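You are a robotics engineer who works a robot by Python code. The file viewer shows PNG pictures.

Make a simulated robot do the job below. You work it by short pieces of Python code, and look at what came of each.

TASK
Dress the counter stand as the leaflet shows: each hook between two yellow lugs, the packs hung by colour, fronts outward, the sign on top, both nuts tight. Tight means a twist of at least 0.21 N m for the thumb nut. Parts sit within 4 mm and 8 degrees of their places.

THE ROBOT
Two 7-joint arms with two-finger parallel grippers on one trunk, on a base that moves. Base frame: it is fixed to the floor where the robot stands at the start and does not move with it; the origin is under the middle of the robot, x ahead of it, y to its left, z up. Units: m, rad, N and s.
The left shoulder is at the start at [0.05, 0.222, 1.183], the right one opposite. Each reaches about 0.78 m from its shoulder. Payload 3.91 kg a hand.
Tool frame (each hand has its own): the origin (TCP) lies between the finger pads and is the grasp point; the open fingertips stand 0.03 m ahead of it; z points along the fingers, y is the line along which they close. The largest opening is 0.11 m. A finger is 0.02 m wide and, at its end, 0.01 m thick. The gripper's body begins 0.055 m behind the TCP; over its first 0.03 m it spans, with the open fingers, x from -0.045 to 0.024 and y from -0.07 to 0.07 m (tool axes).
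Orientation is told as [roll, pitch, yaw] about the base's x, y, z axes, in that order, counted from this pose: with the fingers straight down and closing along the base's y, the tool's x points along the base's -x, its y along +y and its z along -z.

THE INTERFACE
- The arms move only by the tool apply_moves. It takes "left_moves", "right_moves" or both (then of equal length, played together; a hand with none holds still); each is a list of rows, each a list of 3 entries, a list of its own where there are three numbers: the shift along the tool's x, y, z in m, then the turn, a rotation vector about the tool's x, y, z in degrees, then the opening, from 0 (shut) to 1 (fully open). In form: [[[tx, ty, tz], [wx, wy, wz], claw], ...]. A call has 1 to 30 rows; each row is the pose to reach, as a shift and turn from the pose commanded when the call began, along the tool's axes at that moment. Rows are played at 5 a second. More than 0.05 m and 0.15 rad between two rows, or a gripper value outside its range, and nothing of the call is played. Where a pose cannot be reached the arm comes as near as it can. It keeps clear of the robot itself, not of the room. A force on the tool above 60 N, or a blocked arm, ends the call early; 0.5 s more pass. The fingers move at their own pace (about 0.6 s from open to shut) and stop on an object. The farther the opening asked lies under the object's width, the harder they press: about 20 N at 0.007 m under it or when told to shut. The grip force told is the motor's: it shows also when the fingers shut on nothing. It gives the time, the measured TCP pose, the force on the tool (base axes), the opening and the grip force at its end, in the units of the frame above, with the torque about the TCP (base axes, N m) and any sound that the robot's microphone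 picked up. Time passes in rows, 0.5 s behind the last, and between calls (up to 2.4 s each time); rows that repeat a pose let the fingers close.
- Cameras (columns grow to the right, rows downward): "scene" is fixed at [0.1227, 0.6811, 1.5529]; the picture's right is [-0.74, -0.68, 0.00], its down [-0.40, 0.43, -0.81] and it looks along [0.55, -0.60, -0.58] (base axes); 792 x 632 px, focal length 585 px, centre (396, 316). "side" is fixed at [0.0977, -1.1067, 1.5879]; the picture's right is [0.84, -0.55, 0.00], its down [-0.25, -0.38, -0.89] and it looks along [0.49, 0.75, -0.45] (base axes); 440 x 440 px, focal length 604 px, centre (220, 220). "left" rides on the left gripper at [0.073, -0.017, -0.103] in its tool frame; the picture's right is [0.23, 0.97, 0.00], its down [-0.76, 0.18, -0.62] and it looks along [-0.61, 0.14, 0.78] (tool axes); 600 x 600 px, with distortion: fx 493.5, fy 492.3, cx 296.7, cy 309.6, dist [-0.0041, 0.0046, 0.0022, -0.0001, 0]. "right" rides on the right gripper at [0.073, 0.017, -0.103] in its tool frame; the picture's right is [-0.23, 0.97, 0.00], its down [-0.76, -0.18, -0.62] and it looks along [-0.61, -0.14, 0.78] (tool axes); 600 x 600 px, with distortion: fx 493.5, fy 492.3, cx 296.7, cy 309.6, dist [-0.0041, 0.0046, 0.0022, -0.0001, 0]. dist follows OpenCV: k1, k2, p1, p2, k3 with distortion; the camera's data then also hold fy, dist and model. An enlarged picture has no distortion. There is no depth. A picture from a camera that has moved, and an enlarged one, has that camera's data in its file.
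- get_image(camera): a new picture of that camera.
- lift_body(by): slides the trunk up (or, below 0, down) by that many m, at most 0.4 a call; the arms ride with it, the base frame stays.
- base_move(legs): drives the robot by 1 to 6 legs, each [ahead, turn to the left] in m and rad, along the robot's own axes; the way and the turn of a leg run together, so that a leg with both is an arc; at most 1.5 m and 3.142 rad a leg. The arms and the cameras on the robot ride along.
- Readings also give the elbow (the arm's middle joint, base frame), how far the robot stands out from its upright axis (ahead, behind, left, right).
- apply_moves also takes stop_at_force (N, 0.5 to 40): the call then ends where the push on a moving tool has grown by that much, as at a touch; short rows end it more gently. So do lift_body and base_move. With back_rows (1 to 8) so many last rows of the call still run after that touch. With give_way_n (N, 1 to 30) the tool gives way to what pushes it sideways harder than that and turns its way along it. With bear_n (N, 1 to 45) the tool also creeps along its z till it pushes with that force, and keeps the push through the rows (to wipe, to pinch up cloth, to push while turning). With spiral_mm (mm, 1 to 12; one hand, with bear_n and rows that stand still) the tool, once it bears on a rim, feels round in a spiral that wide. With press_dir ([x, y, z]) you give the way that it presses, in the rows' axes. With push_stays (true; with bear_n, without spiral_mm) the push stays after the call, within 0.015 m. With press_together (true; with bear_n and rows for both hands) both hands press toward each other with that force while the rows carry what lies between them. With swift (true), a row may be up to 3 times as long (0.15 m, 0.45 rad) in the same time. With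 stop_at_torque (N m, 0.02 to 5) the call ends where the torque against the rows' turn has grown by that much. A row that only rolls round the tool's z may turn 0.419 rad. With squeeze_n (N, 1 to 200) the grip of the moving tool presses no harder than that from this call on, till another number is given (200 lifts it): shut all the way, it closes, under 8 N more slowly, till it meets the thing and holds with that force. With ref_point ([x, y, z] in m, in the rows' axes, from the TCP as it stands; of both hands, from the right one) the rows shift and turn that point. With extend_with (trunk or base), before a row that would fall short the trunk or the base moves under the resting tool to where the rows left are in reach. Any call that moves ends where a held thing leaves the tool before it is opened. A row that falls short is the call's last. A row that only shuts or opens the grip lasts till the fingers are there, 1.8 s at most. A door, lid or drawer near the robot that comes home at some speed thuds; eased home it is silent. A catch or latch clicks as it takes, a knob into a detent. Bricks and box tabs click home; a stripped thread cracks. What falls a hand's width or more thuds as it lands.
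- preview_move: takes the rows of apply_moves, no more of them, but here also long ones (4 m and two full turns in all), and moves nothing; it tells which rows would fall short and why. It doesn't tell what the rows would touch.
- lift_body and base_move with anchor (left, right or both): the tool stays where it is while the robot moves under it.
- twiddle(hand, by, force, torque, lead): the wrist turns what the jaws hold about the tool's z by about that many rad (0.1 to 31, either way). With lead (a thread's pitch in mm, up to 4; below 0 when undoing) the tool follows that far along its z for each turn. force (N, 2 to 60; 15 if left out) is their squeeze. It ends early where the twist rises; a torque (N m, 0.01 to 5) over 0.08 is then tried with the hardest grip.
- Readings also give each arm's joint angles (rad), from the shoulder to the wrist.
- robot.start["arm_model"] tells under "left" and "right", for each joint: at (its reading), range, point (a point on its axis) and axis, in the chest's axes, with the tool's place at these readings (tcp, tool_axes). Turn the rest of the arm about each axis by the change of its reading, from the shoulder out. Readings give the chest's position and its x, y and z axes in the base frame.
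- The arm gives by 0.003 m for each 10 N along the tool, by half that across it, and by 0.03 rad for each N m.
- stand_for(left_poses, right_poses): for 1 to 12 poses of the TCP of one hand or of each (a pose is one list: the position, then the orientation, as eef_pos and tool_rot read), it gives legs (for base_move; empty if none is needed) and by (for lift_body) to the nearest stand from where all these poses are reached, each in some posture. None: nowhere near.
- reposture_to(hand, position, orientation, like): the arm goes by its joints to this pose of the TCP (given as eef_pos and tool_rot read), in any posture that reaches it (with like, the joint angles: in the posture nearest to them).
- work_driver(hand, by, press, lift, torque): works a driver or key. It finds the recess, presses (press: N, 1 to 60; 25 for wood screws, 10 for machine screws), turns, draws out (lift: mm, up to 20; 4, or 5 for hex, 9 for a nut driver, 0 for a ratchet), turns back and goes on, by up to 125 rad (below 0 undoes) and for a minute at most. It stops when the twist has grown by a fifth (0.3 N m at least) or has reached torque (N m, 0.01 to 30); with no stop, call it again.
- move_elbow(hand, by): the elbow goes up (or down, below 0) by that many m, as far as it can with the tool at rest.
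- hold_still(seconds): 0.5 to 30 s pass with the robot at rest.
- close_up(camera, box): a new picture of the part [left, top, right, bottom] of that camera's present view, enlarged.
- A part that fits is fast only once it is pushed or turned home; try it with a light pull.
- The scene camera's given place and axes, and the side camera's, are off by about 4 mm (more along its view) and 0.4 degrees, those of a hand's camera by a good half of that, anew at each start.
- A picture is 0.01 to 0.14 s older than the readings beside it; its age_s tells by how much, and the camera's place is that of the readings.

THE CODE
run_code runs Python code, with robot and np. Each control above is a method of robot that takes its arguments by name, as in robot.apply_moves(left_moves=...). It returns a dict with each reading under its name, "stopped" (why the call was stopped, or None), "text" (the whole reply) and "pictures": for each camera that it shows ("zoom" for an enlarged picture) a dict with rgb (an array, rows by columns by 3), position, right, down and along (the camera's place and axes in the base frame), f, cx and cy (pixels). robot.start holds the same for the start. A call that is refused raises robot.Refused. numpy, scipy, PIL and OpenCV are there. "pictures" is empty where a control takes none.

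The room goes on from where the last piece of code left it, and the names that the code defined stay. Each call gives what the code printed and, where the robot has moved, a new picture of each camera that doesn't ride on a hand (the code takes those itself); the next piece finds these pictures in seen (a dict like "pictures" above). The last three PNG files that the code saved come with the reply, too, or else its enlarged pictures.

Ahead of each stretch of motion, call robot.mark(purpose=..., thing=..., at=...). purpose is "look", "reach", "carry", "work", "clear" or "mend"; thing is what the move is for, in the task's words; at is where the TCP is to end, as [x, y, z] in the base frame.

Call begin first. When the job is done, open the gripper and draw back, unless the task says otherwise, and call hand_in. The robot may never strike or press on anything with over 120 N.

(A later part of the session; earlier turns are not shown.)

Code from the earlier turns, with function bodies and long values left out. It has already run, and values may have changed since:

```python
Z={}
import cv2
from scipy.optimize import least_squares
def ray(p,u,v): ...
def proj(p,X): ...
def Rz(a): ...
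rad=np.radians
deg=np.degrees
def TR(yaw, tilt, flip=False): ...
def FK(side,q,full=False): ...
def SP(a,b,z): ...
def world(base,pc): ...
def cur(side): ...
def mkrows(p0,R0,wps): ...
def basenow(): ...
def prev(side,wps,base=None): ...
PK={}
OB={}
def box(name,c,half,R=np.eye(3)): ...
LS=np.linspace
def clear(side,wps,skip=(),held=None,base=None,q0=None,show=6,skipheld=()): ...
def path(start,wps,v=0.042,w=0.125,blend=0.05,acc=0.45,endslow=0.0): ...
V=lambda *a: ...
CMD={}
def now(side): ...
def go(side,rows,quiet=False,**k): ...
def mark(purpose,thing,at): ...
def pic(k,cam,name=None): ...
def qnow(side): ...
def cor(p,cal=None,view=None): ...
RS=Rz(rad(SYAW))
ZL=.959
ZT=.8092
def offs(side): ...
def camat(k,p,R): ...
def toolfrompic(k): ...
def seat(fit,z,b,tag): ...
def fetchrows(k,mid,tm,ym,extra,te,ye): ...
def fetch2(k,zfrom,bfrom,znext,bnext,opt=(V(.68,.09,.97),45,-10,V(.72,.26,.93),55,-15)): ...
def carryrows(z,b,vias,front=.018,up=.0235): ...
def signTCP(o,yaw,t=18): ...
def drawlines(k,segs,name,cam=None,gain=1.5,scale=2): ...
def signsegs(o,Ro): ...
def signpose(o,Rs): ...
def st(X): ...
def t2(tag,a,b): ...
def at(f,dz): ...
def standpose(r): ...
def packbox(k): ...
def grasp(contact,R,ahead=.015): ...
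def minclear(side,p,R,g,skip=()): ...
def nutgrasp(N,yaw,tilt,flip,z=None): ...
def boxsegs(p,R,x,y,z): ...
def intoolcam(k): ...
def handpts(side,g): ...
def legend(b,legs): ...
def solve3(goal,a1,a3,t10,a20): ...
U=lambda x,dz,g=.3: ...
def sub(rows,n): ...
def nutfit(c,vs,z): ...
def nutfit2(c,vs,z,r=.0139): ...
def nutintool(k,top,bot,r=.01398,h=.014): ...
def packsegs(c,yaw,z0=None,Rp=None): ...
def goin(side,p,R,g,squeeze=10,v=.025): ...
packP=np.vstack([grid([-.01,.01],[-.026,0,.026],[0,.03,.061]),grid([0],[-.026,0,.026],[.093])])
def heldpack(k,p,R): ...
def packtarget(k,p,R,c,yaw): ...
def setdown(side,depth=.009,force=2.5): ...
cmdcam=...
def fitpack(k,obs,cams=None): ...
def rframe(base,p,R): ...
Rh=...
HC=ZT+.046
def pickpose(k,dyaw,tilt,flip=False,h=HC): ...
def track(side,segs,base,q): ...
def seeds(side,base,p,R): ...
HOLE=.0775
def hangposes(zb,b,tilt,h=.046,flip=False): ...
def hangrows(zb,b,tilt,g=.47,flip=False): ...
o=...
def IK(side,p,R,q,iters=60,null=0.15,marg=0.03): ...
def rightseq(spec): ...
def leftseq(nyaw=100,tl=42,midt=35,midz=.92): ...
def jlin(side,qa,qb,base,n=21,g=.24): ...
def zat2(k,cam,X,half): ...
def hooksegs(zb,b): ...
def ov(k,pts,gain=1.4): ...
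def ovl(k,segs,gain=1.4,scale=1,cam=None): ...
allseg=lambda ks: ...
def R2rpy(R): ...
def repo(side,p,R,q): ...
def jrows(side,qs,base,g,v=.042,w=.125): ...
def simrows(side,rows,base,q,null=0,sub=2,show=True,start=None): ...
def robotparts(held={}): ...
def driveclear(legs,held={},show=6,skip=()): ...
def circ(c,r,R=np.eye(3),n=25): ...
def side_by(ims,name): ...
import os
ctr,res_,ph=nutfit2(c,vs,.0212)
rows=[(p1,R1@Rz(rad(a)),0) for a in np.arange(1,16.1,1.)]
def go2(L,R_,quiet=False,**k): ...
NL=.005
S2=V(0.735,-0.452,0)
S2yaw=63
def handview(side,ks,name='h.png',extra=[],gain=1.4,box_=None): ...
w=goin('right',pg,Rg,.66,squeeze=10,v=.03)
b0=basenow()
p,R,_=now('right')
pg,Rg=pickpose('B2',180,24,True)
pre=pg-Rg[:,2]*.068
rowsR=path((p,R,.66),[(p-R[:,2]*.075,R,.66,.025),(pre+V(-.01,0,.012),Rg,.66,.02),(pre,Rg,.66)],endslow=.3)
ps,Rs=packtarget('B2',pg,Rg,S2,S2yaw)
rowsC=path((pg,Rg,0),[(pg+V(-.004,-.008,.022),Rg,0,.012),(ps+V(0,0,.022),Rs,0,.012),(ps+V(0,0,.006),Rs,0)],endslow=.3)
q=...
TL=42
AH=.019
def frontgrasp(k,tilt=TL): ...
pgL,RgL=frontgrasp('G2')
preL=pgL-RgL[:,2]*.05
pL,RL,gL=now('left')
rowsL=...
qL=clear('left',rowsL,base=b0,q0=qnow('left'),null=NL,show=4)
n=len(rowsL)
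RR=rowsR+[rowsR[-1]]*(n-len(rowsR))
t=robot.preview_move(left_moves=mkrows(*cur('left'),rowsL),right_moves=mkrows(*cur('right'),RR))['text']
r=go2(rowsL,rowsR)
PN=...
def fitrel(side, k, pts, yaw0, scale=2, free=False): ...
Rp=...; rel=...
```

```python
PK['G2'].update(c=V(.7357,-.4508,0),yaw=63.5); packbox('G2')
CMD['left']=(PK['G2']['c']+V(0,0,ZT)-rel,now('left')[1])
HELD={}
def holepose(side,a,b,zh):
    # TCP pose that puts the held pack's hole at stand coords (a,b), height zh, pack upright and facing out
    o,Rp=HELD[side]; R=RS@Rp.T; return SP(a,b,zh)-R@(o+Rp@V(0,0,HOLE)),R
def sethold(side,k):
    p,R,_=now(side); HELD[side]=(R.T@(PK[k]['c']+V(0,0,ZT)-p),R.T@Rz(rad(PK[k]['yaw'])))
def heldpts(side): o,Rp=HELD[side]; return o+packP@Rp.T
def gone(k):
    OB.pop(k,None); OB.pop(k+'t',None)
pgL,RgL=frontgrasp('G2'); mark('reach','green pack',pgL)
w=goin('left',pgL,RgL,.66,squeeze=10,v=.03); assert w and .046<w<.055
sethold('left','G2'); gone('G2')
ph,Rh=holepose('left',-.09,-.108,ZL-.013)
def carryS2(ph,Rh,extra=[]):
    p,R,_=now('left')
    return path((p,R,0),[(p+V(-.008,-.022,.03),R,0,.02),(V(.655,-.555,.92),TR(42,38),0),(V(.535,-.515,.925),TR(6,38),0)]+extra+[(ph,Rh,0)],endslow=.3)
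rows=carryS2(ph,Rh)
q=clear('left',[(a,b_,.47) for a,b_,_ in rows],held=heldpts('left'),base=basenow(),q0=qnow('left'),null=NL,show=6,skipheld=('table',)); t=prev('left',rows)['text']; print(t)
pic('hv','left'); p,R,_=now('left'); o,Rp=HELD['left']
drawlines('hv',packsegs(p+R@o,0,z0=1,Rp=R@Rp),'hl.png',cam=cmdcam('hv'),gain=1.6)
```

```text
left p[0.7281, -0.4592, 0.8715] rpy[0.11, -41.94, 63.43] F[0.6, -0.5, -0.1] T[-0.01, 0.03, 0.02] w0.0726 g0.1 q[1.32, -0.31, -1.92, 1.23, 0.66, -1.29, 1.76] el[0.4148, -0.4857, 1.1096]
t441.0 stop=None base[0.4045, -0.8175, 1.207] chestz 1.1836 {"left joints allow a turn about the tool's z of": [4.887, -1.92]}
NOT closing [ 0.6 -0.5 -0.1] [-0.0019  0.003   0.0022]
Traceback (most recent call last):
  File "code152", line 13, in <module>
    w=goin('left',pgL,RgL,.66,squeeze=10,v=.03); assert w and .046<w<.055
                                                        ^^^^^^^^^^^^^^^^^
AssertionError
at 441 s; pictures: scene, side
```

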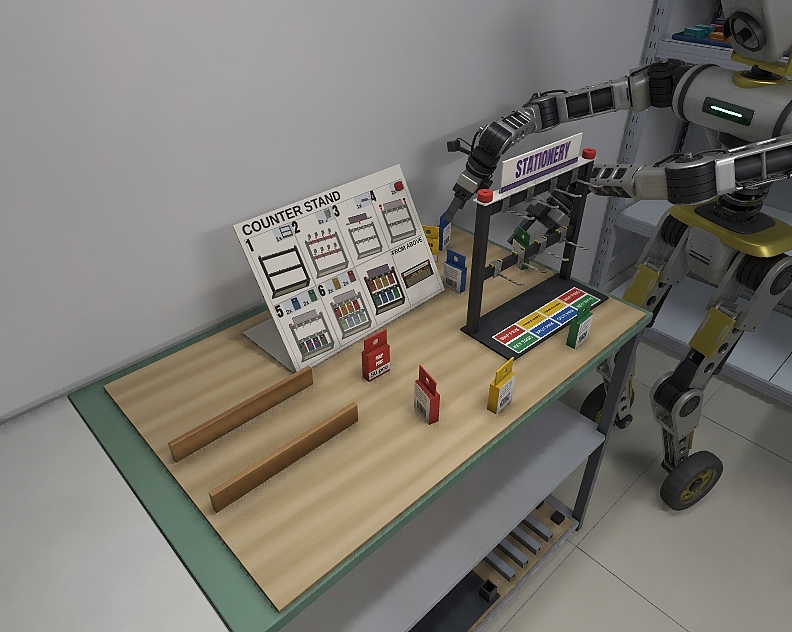

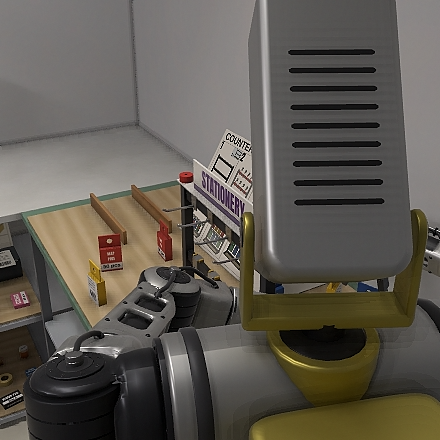

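```python
handview('left',['G2'],'hl.png',gain=1.7)
```

```text
at 441 s; pictures: hl.png
```

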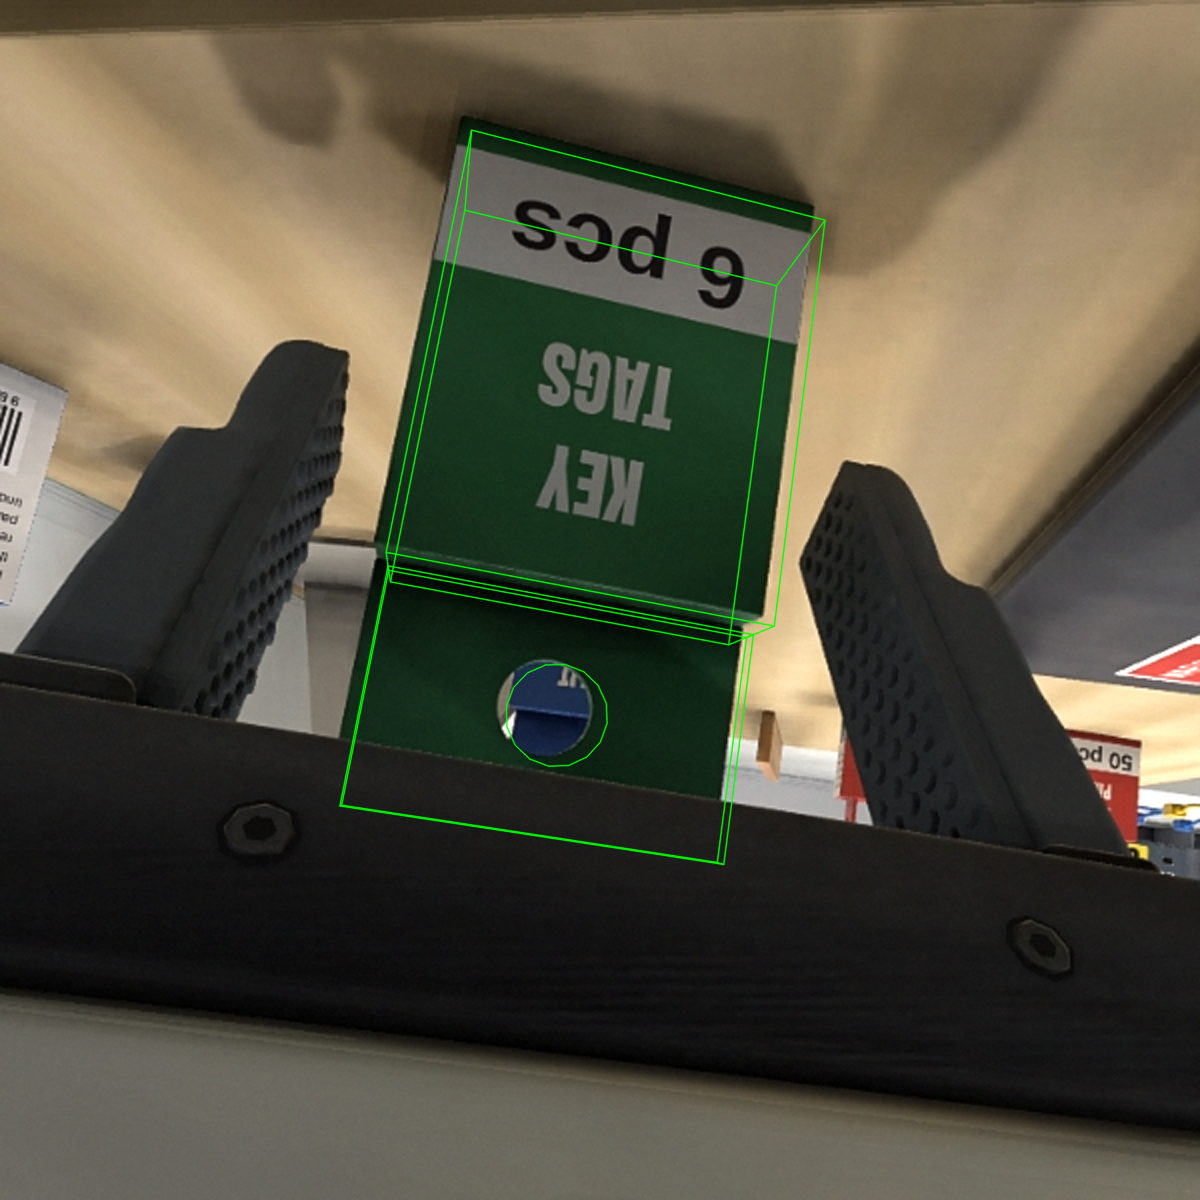

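```python
from scipy.ndimage import map_coordinates, gaussian_filter
def edgefit(side,k,x0,free=False,closed=False,rad_=(9,5,3),show=True):
    R=now(side)[1]; c=camat(k,np.zeros(3),R); im=np.log(gaussian_filter(np.asarray(Z[k]['rgb']).astype(float),(.7,.7,0))+12)
    E=[]
    for t in LS(-.022,.022,12): E.append((V(-.01,t,0),V(0,0,-1)))
    for s in(1,-1):
        for z in LS(.004,.024 if closed else .056,8): E.append((V(-.01,s*.026,z),V(0,s,0)))
    for t in LS(0,2*np.pi,17)[:-1]: E.append((V(-.0005,.00625*np.cos(t),HOLE+.00625*np.sin(t)),V(0,np.cos(t),np.sin(t))))
    P_=np.array([e[0] for e in E]); N_=np.array([e[1] for e in E]); x=np.array(x0,float)
    Rp=lambda x:Rz(x[3])@cv2.Rodrigues(V(x[4],x[5],0))[0]
    for rr in rad_:
        uv=proj(c,x[:3]+P_@Rp(x).T); n=proj(c,x[:3]+(P_+N_*.001)@Rp(x).T)-uv; n/=np.linalg.norm(n,axis=1)[:,None]
        s=LS(-rr,rr,8*rr+1); pts=uv[:,None]+n[:,None]*s[None,:,None]-.5
        prof=np.stack([map_coordinates(im[...,ch],[pts[...,1],pts[...,0]],order=1,mode='nearest') for ch in range(3)],-1)
        gr=np.linalg.norm(np.gradient(prof,axis=1),axis=2)*np.exp(-(s/rr)**2/2); tg=uv+n*s[gr.argmax(1)][:,None]
        res=lambda y:np.r_[((proj(c,y[:3]+P_@Rp(y).T)-tg)*n).sum(1),y[4:6]/rad(1.5 if free else .1),(y[3]-x0[3])/rad(1)]
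        sol=least_squares(res,x,x_scale=[.001]*3+[.01]*3,loss='cauchy',f_scale=.7); x=sol.x
    if show: print('edgefit rel',(x[:3]*1000).round(1),'yaw',deg(x[3]).round(1),'roll/pitch',deg(x[4:]).round(1),'inliers %d/%d'%((abs(sol.fun[:len(P_)])<1).sum(),len(P_)))
    return x[:3],Rp(x),deg(x[3])
def relguess(side,k): return np.r_[PK[k]['c']+V(0,0,ZT)-now(side)[0],rad(PK[k]['yaw']),0,0]
rel,Rp,yw=edgefit('left','hv',relguess('left','G2')); print('nominal',(relguess('left','G2')[:3]*1000).round(1))
p,R,_=now('left'); r=go('left',[(p,R,0)],squeeze_n=10)
def closedhold(side,rel,Rp,name='hl.png'):
    p,R,_=now(side); y=R[:,1]; rel=rel-y*(y@rel); yw=np.arctan2(-y[0],y[1])+np.pi/2*0; yw=np.arctan2(y[1],y[0])-np.pi/2
    pic('hv',side); rel2,Rp2,_=edgefit(side,'hv',np.r_[rel,yw,0,0],closed=True,rad_=(4,3)); print('   before, centred',(rel*1000).round(1))
    HELD[side]=(R.T@rel2,R.T@Rz(yw)); print('   in tool',(HELD[side][0]*1000).round(1))
    drawlines('hv',packsegs(p+rel2,0,z0=1,Rp=Rz(yw)),name,cam=cmdcam('hv'),gain=1.6)
closedhold('left',rel,Rp)
```

```text
edgefit rel [  7.5  11.2 -58. ] yaw 63.6 roll/pitch [ 0. -0.] inliers 33/44
nominal [  5.7  11.4 -60.1]
left p[0.728, -0.4591, 0.8713] rpy[0.11, -41.94, 63.43] F[-0.4, -0.1, 0.5] T[0.0, -0.01, -0.04] w0.0513 g9.3 q[1.32, -0.31, -1.92, 1.23, 0.66, -1.29, 1.76] el[0.4148, -0.4857, 1.1096]
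t442.3 stop=None base[0.4045, -0.8175, 1.207] chestz 1.1834 {'left_mean force': [0.05, 0.14, -0.09], 'right_mean force': [0.04, -0.02, -0.16], "left joints allow a turn about the tool's z of": [4.887, -1.92]}
   off mm [-2.   3.1  2. ] deg [-0.02  0.1   0.  ]
edgefit rel [  6.3  13.4 -58.7] yaw 63.7 roll/pitch [-0. -0.] inliers 37/44
   before, centred [  6.  12. -58.]
   in tool [28.3  0.3 53.6]
at 442 s; pictures: scene, side, hl.png
```

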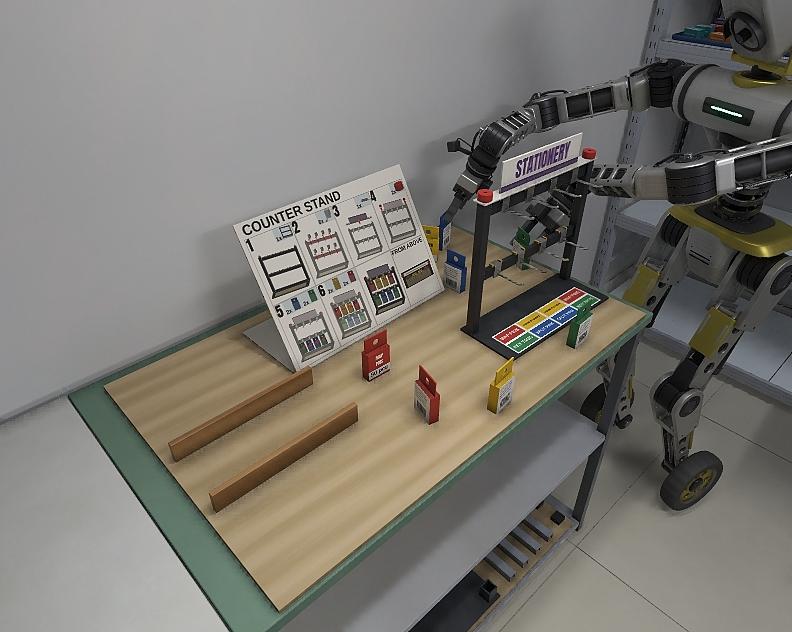

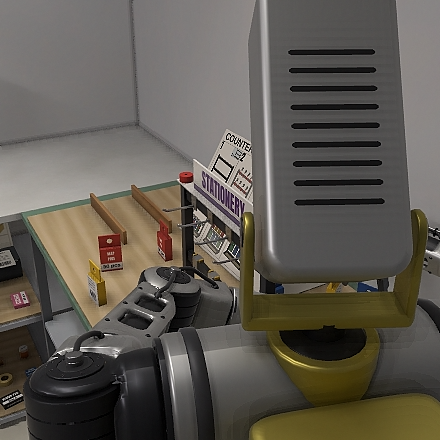

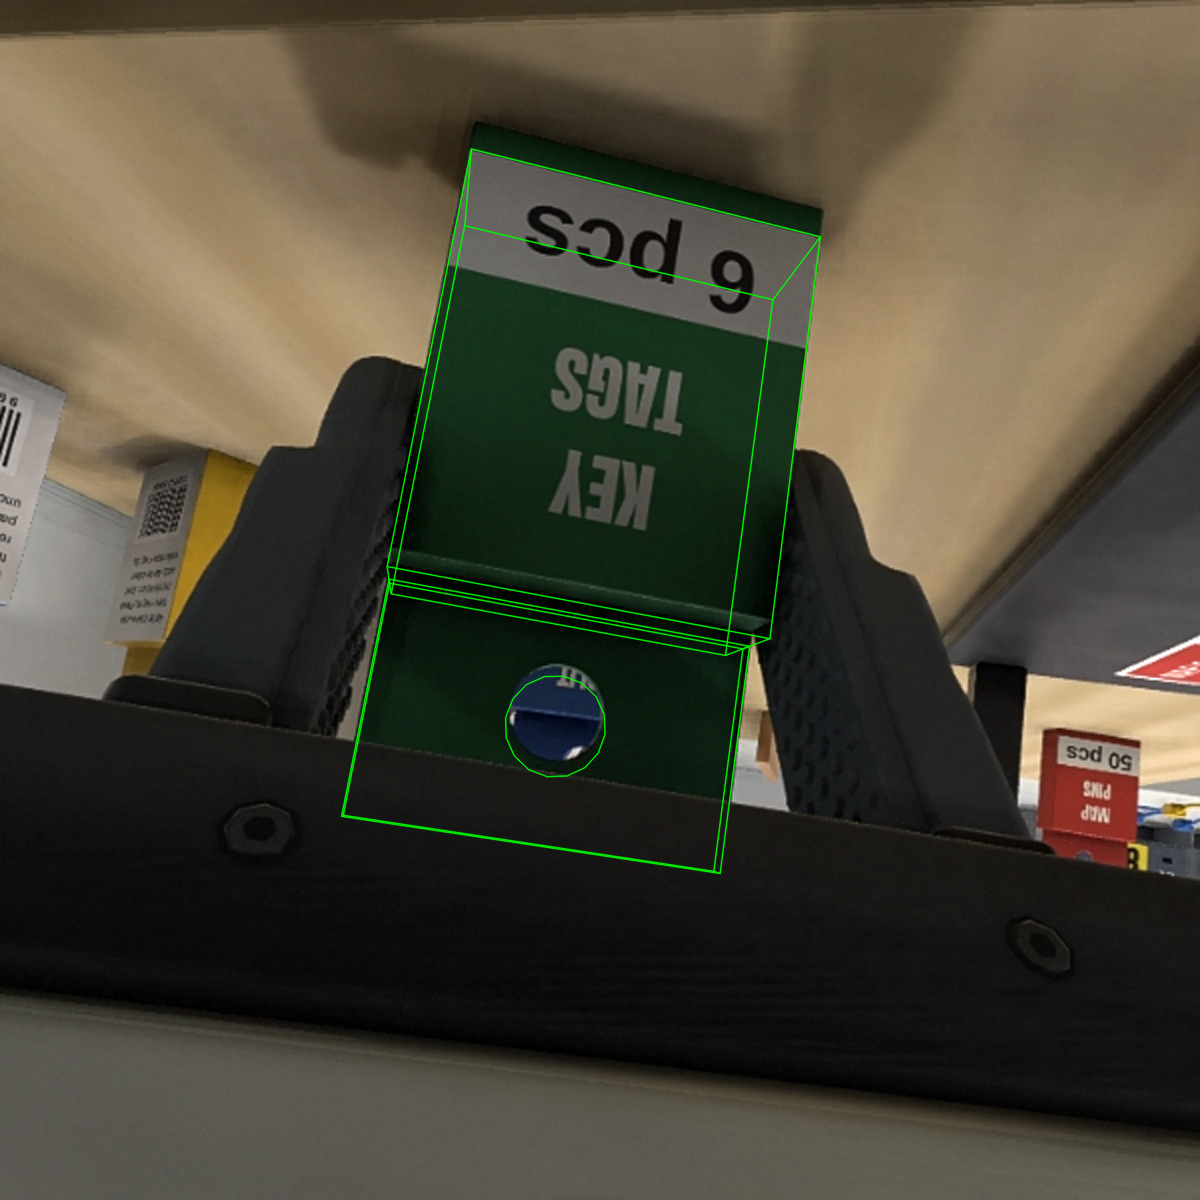

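```python
rel,Rp,yw=fitrel('left','hv',{'fbr':(475,121),'fbl':(823,210),'ftr':(392,549),'ftl':(769,621),'hole':(555,712)},63.5)
p,R,_=now('left'); c=camat('hv',np.zeros(3),R)
def onface(u,v):
    o,d=ray(c,u,v); n=Rp[:,0]; t=((rel-.01*n-o)@n)/(d@n); return Rp.T@(o+t*d-rel)
print([ (onface(u/2,v/2)*1000).round(1).tolist() for u,v in[(470,149),(820,237),(448,265),(805,347),(555,664),(555,760),(507,712),(603,712)]])
```

```text
rel mm [  5.9  11.3 -61.1] yaw 62.6 roll/pitch [-0.1  0.1] res px [-1.3  0.6  0.6  2.8 -2.3 -2.1  2.4 -0.7  0.8 -0.3]
[[-10.0, -25.6, 4.1], [-10.0, 25.8, 3.6], [-10.0, -25.4, 21.6], [-10.0, 25.6, 21.0], [-10.0, -2.4, 72.2], [-10.0, -0.4, 84.3], [-10.0, -7.4, 79.3], [-10.0, 4.8, 77.2]]
at 442 s; pictures: none, as the robot has not moved
```

```python
def edgefit(side,k,x0,free=False,closed=False,rad_=(7,4,3),show=True):
    R=now(side)[1]; c=camat(k,np.zeros(3),R); im=np.log(gaussian_filter(np.asarray(Z[k]['rgb']).astype(float),(.7,.7,0))+12)
    E=[]
    for t in LS(-.023,.023,10): E.append((V(-.01,t,0.004),V(0,0,-1))); E.append((V(-.01,t,0.0213),V(0,0,1)))
    for s in(1,-1):
        for z in LS(.006,.026 if closed else .056,8): E.append((V(-.01,s*.026,z),V(0,s,0)))
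    for t in LS(0,2*np.pi,17)[:-1]: E.append((V(-.0005,.00625*np.cos(t),HOLE+.00625*np.sin(t)),V(0,np.cos(t),np.sin(t))))
    P_=np.array([e[0] for e in E]); N_=np.array([e[1] for e in E]); x=np.array(x0,float)
    Rp=lambda x:Rz(x[3])@cv2.Rodrigues(V(x[4],x[5],0))[0]
    for rr in rad_:
        uv=proj(c,x[:3]+P_@Rp(x).T); n=proj(c,x[:3]+(P_+N_*.001)@Rp(x).T)-uv; n/=np.linalg.norm(n,axis=1)[:,None]
        s=LS(-rr,rr,8*rr+1); pts=uv[:,None]+n[:,None]*s[None,:,None]-.5
        prof=np.stack([map_coordinates(im[...,ch],[pts[...,1],pts[...,0]],order=1,mode='nearest') for ch in range(3)],-1)
        gr=np.linalg.norm(np.gradient(prof,axis=1),axis=2)*np.exp(-(s/rr)**2/2); tg=uv+n*s[gr.argmax(1)][:,None]
        res=lambda y:np.r_[((proj(c,y[:3]+P_@Rp(y).T)-tg)*n).sum(1),y[4:6]/rad(1.5 if free else .1),(y[3]-x0[3])/rad(1)]
        sol=least_squares(res,x,x_scale=[.001]*3+[.01]*3,loss='cauchy',f_scale=.7); x=sol.x
    if show: print('edgefit rel',(x[:3]*1000).round(1),'yaw',deg(x[3]).round(1),'roll/pitch',deg(x[4:]).round(1),'inliers %d/%d'%((abs(sol.fun[:len(P_)])<1).sum(),len(P_)))
    return x[:3],Rp(x),deg(x[3])
closedhold('left',rel,Rp)
def holepose(side,a,b,zh):
    o,Rp=HELD[side]; R=RS@Rp.T; return SP(a,b,zh)-R@(o+Rp@V(0,0,HOLE)),R
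def heldpts(side): o,Rp=HELD[side]; return o+packP@Rp.T
def gone(k):
    OB.pop(k,None); OB.pop(k+'t',None)
gone('G2')
p,R,_=now('left'); print('TCP from pack',PK['G2']['c']+V(0,0,ZT)-R@HELD['left'][0],'cmd',p,'meas',cur('left')[0])
CMD['left']=((p+cur('left')[0])/2,R)
ph,Rh=holepose('left',-.09,-.108,ZL-.013)
def carryS2(ph,Rh,extra=[]):
    p,R,_=now('left')
    return path((p,R,0),[(p+V(-.008,-.022,.03),R,0,.02),(V(.655,-.555,.92),TR(42,38),0),(V(.535,-.515,.925),TR(6,38),0)]+extra+[(ph,Rh,0)],endslow=.3)
rows=carryS2(ph,Rh)
q=clear('left',[(a,b_,.47) for a,b_,_ in rows],held=heldpts('left'),base=basenow(),q0=qnow('left'),null=NL,show=6,skipheld=('table',)); t=prev('left',rows)['text']; print(t)
```

```text
edgefit rel [  6.   12.2 -61.6] yaw 63.3 roll/pitch [0. 0.] inliers 39/52
   before, centred [  5.7  11.4 -61.1]
   in tool [31.1  0.1 54.9]
TCP from pack [ 0.7297 -0.463   0.8708] cmd [ 0.73   -0.4622  0.8693] meas [ 0.728  -0.4591  0.8713]
  n=14 clear: held-prS0.959_-0.108 11@11, finger-prS0.959_-0.108 16@11, finger-postR 23@7, body-postR 26@2, fore-postR 30@0, held-postR 33@7
  ik err 0.0000 margin 0.03@12 [ 1.99  0.45 -2.54  1.92 -0.09  0.08  1.76] end [ 1.98  0.47 -2.53  1.88 -0.1   0.12  1.75]
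every row is in reach
at 442 s; pictures: scene, side, hl.png
```

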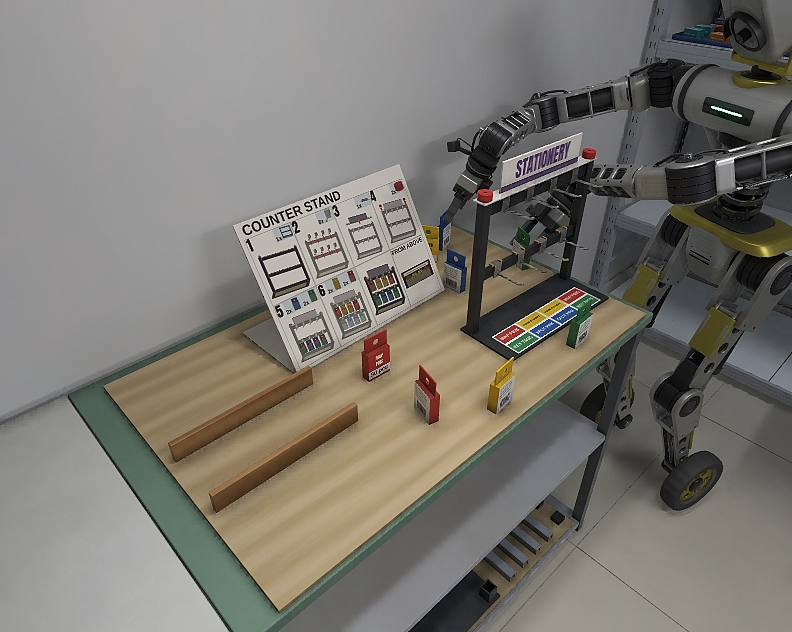

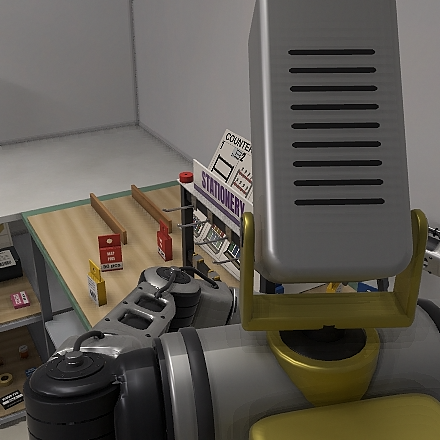

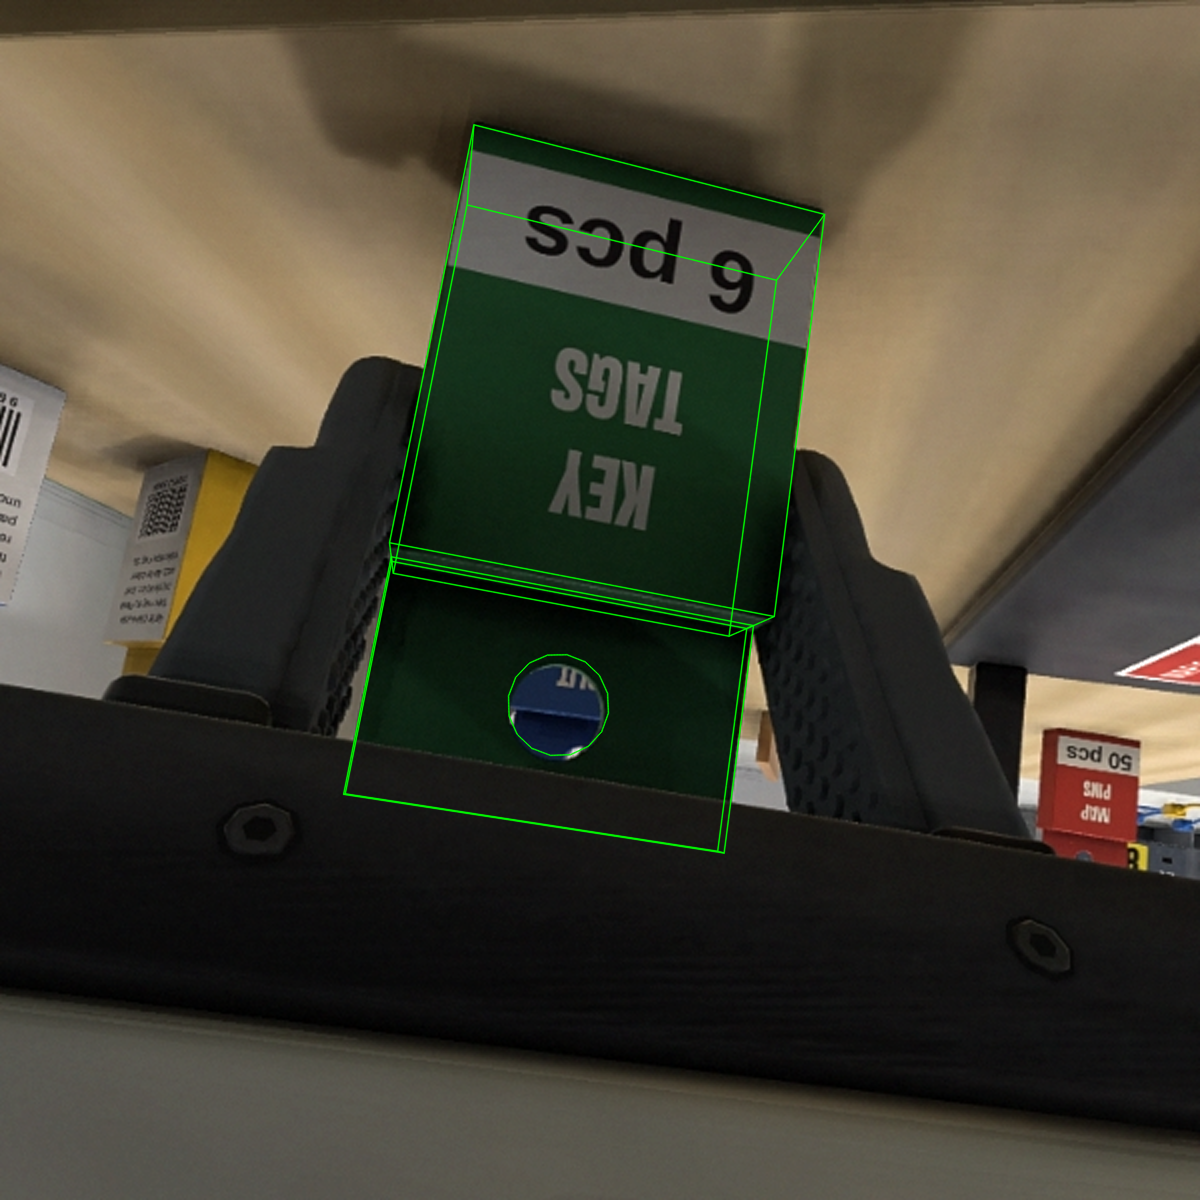

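```python
def carryS2(ph,Rh,extra=[],t1=30,t2=26,z=.92,h1=42,h2=4):
    p,R,_=now('left')
    return path((p,R,0),[(p+V(-.008,-.022,.03),R,0,.02),(V(.65,-.555,z),TR(h1,t1),0),(V(.525,-.51,z),TR(h2,t2),0)]+extra+[(ph,Rh,0)],endslow=.3)
for kw in(dict(t1=30,t2=26),dict(t1=25,t2=18),dict(t1=30,t2=22,z=.90),dict(t1=28,t2=20,z=.895,h1=35,h2=-6)):
    rows=carryS2(ph,Rh,**kw); print(kw)
    for nl in(0,.01):
        q=clear('left',[(a,b_,.47) for a,b_,_ in rows],held=heldpts('left'),base=basenow(),q0=qnow('left'),null=nl,show=5,skipheld=('table',))
```

```text
{'t1': 30, 't2': 26}
  n=15 clear: held-prS0.959_-0.108 12@14, finger-prS0.959_-0.108 19@12, body-postR 24@2, finger-postR 25@7, fore-postR 29@0
  ik err 0.0000 margin 0.09@0 [ 1.34 -0.31 -1.91  1.27  0.67 -1.32  1.77] end [ 1.65  0.71 -2.06  1.88  1.74 -0.42 -0.33]
  n=15 clear: held-prS0.959_-0.108 12@14, finger-prS0.959_-0.108 19@12, body-postR 24@2, finger-postR 25@7, fore-postR 29@0
  ik err 0.0000 margin 0.09@0 [ 1.33 -0.31 -1.91  1.27  0.66 -1.32  1.77] end [ 1.58  0.74 -1.96  1.88  1.67 -0.48 -0.31]
{'t1': 25, 't2': 18}
  n=16 clear: held-prS0.959_-0.108 12@15, finger-prS0.959_-0.108 19@12, body-postR 24@2, finger-postR 27@7, fore-postR 29@0
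  ik err 0.0000 margin 0.09@0 [ 1.34 -0.31 -1.91  1.27  0.67 -1.32  1.77] end [ 1.49  0.76 -1.85  1.88  1.62 -0.55 -0.3 ]
  n=16 clear: held-prS0.959_-0.108 12@15, finger-prS0.959_-0.108 19@12, body-postR 24@2, finger-postR 27@7, fore-postR 30@0
  ik err 0.0000 margin 0.09@0 [ 1.33 -0.31 -1.91  1.27  0.66 -1.32  1.77] end [ 1.43  0.77 -1.78  1.88  1.58 -0.6  -0.3 ]
{'t1': 30, 't2': 22, 'z': 0.9}
  n=15 clear: held-prS0.959_-0.108 12@14, finger-prS0.959_-0.108 21@12, held-plate 23@10, body-postR 24@2, finger-postR 25@7
  ik err 0.0000 margin 0.09@0 [ 1.34 -0.31 -1.91  1.27  0.67 -1.32  1.77] end [ 1.66  0.71 -2.07  1.88  1.74 -0.42 -0.33]
  n=15 clear: held-prS0.959_-0.108 12@14, finger-prS0.959_-0.108 21@12, held-plate 23@10, body-postR 24@2, finger-postR 25@7
  ik err 0.0000 margin 0.09@0 [ 1.33 -0.31 -1.91  1.27  0.66 -1.33  1.77] end [ 1.58  0.74 -1.96  1.88  1.67 -0.48 -0.31]
{'t1': 28, 't2': 20, 'z': 0.895, 'h1': 35, 'h2': -6}
  n=16 clear: held-prS0.959_-0.108 10@13, held-plate 18@11, finger-prS0.959_-0.108 21@13, body-postR 23@3, finger-postR 25@8
  ik err 0.0000 margin 0.09@0 [ 1.34 -0.31 -1.91  1.27  0.67 -1.32  1.77] end [ 1.62  0.73 -2.01  1.88  1.7  -0.45 -0.32]
  n=16 clear: held-prS0.959_-0.108 10@13, held-plate 18@11, finger-prS0.959_-0.108 21@13, body-postR 23@3, finger-postR 25@8
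  ik err 0.0000 margin 0.09@0 [ 1.33 -0.31 -1.91  1.27  0.66 -1.33  1.77] end [ 1.54  0.75 -1.91  1.88  1.65 -0.52 -0.31]
at 442 s; pictures: none, as the robot has not moved
```

```python
rows=carryS2(ph,Rh,t1=28,t2=22); t=prev('left',rows)['text']; print(t); assert 'every row' in t
mark('carry','green pack',holepose('left',-.037,-.108,ZL-.0215)[0]); r=go('left',rows)
def hookseg(zb,b): return [SP(-.008,b,zb-.018),SP(-.0635,b,zb-.0178),SP(-.073,b,zb-.0133)]
def heldsegs(side):
    p,R,_=now(side); o,Rp=HELD[side]; sg=packsegs(p+R@o,0,z0=1,Rp=R@Rp)[:-1]
    sg.append([p+R@(o+Rp@V(-.0015,.0065*np.cos(t),HOLE+.0065*np.sin(t))) for t in LS(0,2*np.pi,25)]); return sg
HOLE=.078
def hookview(side,zb,b,cam='scene',name='m.png',half=22):
    p,R,_=now(side); o,Rp=HELD[side]; H=p+R@(o+Rp@V(0,0,HOLE)); print('hole (cmd)',st(H))
    pic('hv',side); u,v=proj(cmdcam('hv'),H); 
    Z['hz']=robot.close_up(camera=side,box=[float(u-60),float(v-70),float(u+60),float(v+50)])['pictures']['zoom']; Z['hz']['cam']=side
    segs=heldsegs(side)[-1:]+[hookseg(zb,b)]
    ims=[ovl('hz',segs,cam=cmdcam('hz'),gain=1.8)]
    for cm in cam.split():
        zat2('z'+cm,cm,(H+SP(-.073,b,zb-.0133))/2,half if cm=='scene' else half*1.3); ims.append(ovl('z'+cm,heldsegs(side)+[hookseg(zb,b)],gain=1.2))
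    os.remove('/tmp/_o.png'); side_by(ims,name)
hookview('left',ZL,-.108)
```

```text
every row is in reach
left p[0.5192, -0.3936, 0.928] rpy[-0.17, -41.88, -6.3] F[-0.2, 0.5, 0.0] T[0.02, 0.0, 0.03] w0.0512 g8.5 q[1.54, 0.74, -1.93, 1.88, 1.64, -0.5, -0.3] el[0.1251, -0.409, 1.1757]
t445.8 stop=None base[0.4045, -0.8175, 1.207] chestz 1.1866 {"left joints allow a turn about the tool's z of": [2.618, -4.189]}
   off mm [-0.2  1.3 -2.1] deg [-0.11  0.13  0.14]
hole (cmd) [ -90.  -108.   946.5]
at 446 s; pictures: scene, side, m.png
```

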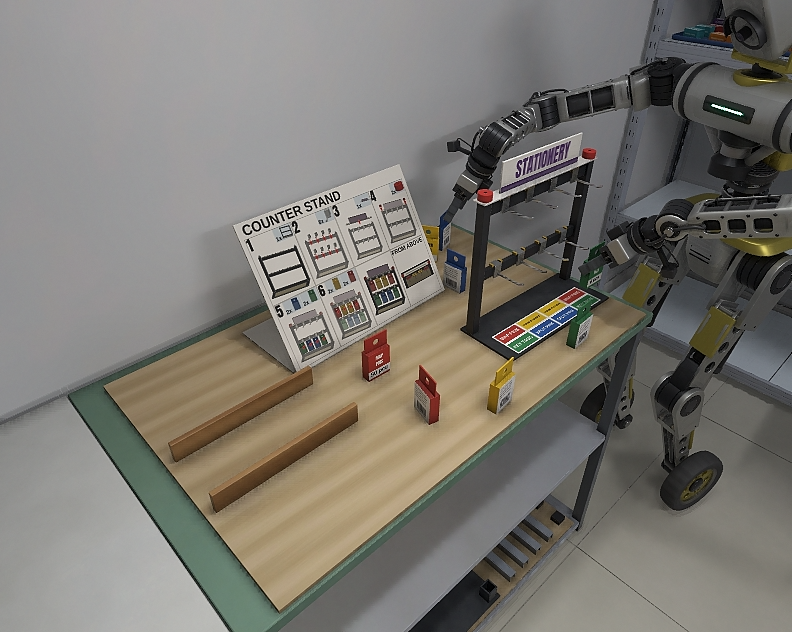

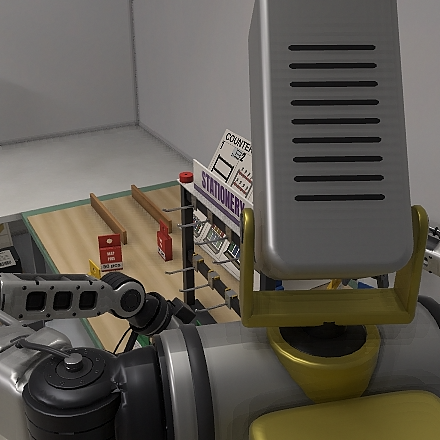

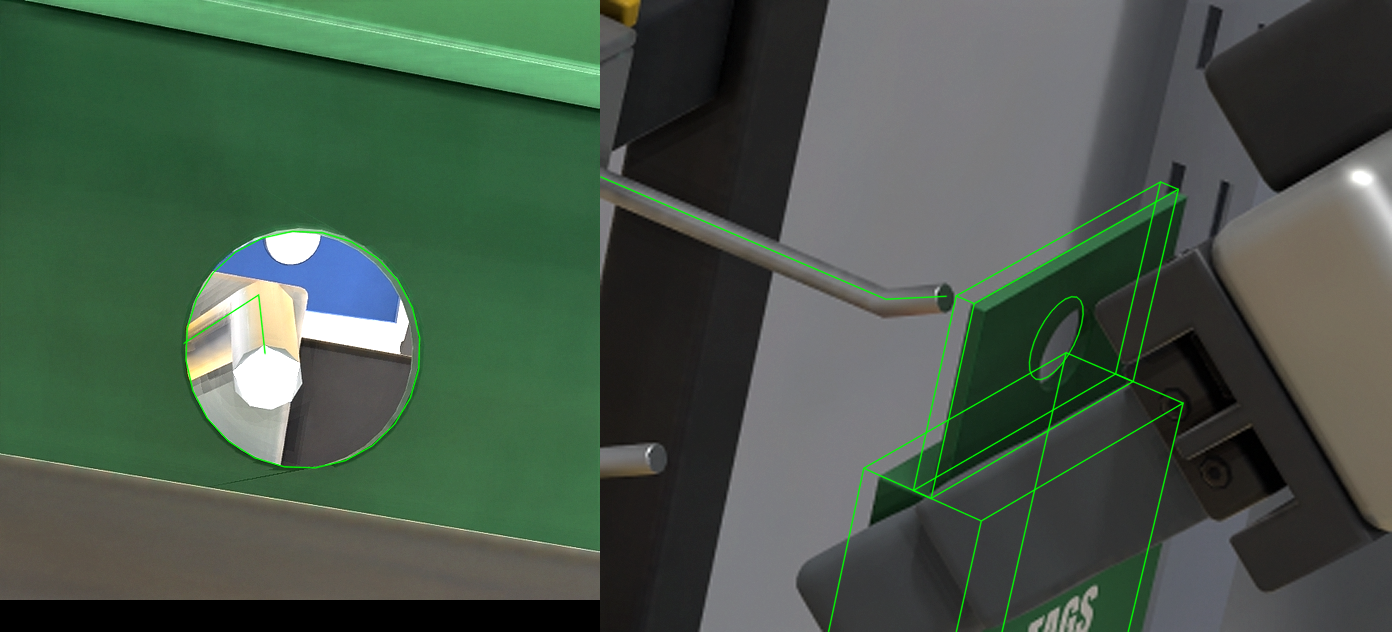

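```python
def fixpose(side,zb,b,tip,obs):
    p,R,_=now(side); o,Rp=HELD[side]; T=hookseg(zb,b)[-1]
    def res(d):
        out=[]
        if tip is not None:
            c=camat('hz',p+d,R); out+=list((proj(c,T)-tip)*np.linalg.norm(T-c['position'])/c['f']*1000*2)
        for k,pts in obs.items():
            c=cor(Z[k])
            for n,uv in pts.items():
                X=p+d+R@(o+Rp@np.array(PN[n])); out+=list((proj(c,X)-uv)*np.linalg.norm(X-c['position'])/c['f']*1000)
        return np.r_[out,(d-offs(side)[0])*1000*.15]
    s=least_squares(res,np.zeros(3),x_scale=.001); print('offset (a,b,z) mm',(RS.T@s.x*1000).round(1),'res',s.fun.round(1)); CMD[side]=(p+s.x,R)
def insertrows(side,zb,b,aend=-.037,drop=.0035):
    P_=lambda a,dz:holepose(side,a,b,zb+dz)+(0,)
    return path(now(side),[P_(-.076,-.0130)+(.003,),P_(-.0625,-.0176)+(.003,),P_(aend-.004,-.0178)+(.003,),P_(aend,-.0178-drop)],v=.0065,acc=.6)
fixpose('left',ZL,-.108,(268,378),{'zscene':{'tl':(382,312),'tr':(586,198)}})
rows=insertrows('left',ZL,-.108); print(len(rows))
r=go('left',rows,stop_at_force=3)
hookview('left',ZL,-.108)
```

```text
offset (a,b,z) mm [-1.1 -0.6 -1.3] res [ 0.1 -0.1 -0.   0.2 -0.1  0.1 -0.2 -0.3  0.1]
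11
left p[0.5723, -0.4011, 0.9213] rpy[-0.06, -41.88, -6.36] F[-0.9, 0.7, -1.0] T[0.01, -0.01, 0.01] w0.0512 g9.5 q[1.56, 0.56, -1.95, 1.77, 1.6, -0.47, -0.17] el[0.1798, -0.4003, 1.1687]
t448.7 stop=None base[0.4045, -0.8175, 1.207] chestz 1.1817 {"left joints allow a turn about the tool's z of": [2.793, -4.014]}
   off mm [ 0.3 -0.2 -0. ] deg [-0.03  0.12  0.16]
hole (cmd) [ -37.  -108.   937.7]
at 449 s; pictures: scene, side, m.png
```

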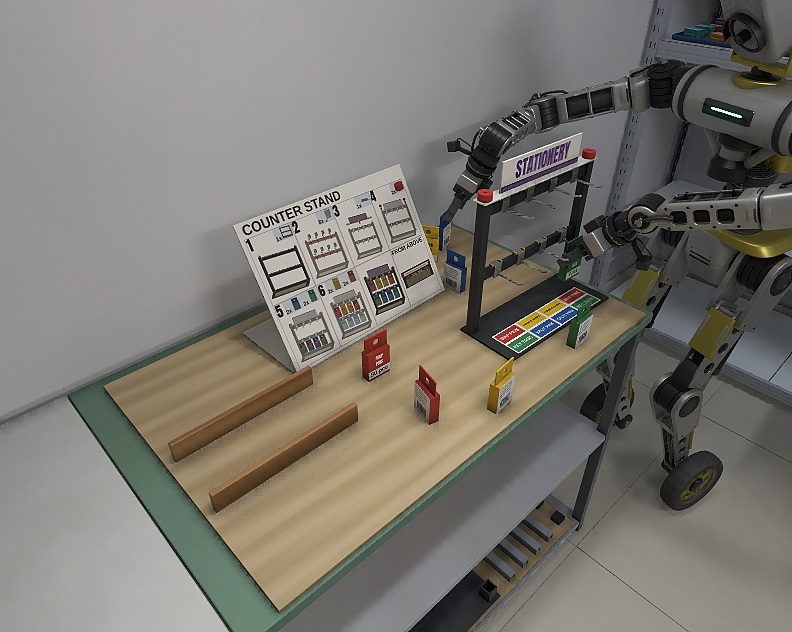

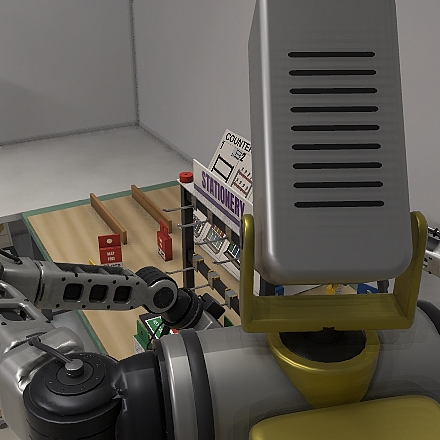

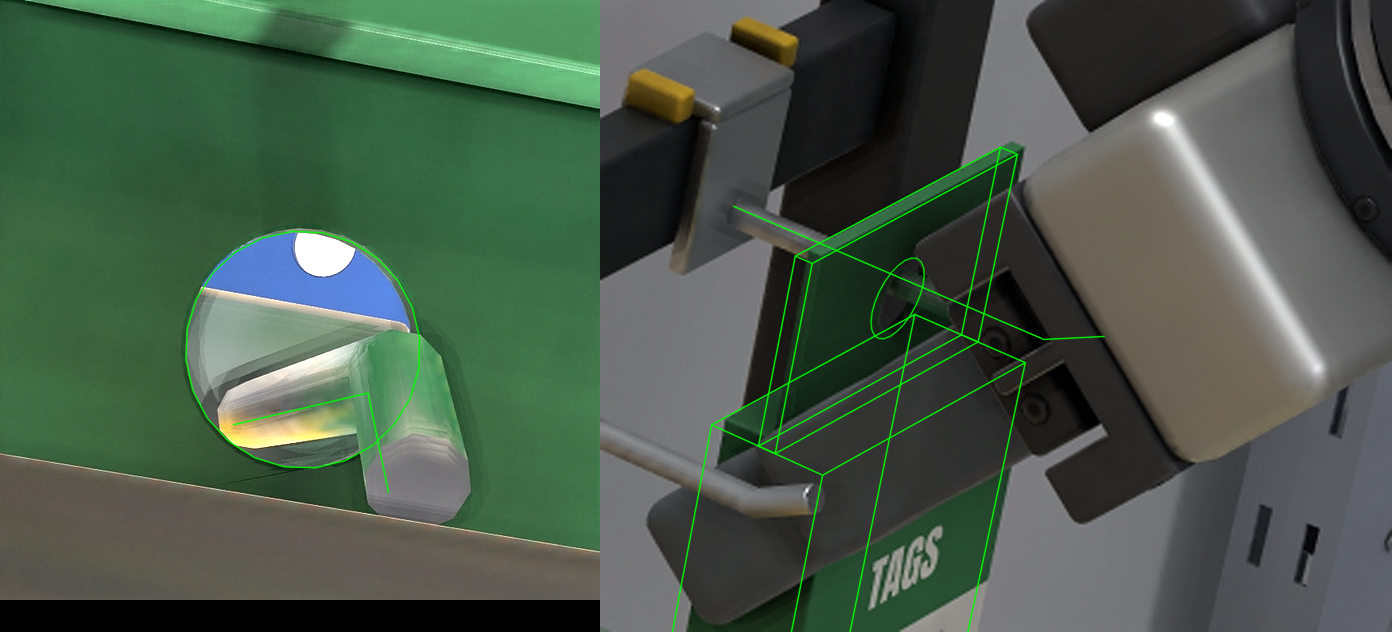

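```python
def nudge(side,db,dz,da=0):
    p,R,g=now(side); d=RS@V(da,db,dz); return go(side,[(p+d,R,0)],quiet=True)
r=nudge('left',.0011,-.0016); print(r['left_ft_force'])
p,R,_=now('left'); back=p+RS@V(-.075,-.01,.003)
mark('clear','green pack',back)
r=go('left',[(p,R,.56)],quiet=True); assert r['left_gripper_width']>.058
r=go('left',path((p,R,.56),[(p+RS@V(-.045,0,0),R,.56,.01),(back,R,.62)],v=.03))
def hungsegs(zb,b,a=-.037): return packsegs(SP(a,b,zb-.0178+.002-.0065-HOLE),-6.56,z0=1)
def hungview(zb,bs,cams='scene',name='m.png',half=30):
    ims=[]
    for cm in cams.split():
        zat2('z'+cm,cm,SP(-.037,np.mean(bs),zb-.05),half if cm=='scene' else half*1.3); ims.append(ovl('z'+cm,[s for b in bs for s in hungsegs(zb,b)],gain=1.2))
    os.remove('/tmp/_o.png'); side_by(ims,name)
def hungbox(name,zb,b):
    z=zb-.1003; box(name,SP(-.037,b,z+.0305),[.01,.026,.0305],RS); box(name+'t',SP(-.037,b,z+.077),[.0015,.026,.0165],RS)
hungbox('hG2',ZL,-.108); hungview(ZL,[-.108])
```

```text
[0.2, 0.6, 0.7]
left p[0.4967, -0.3989, 0.9247] rpy[-0.06, -41.83, -6.76] F[0.5, 0.6, -0.2] T[0.0, 0.0, -0.01] w0.0685 g0.0 q[1.58, 0.81, -1.98, 1.94, 1.66, -0.48, -0.33] el[0.103, -0.4184, 1.1733]
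t451.4 stop=None base[0.4045, -0.8175, 1.207] chestz 1.1814 {"left joints allow a turn about the tool's z of": [2.618, -4.189]}
   off mm [0.2 2.3 2. ] deg [-0.02  0.18 -0.24]
at 451 s; pictures: scene, side, m.png
```

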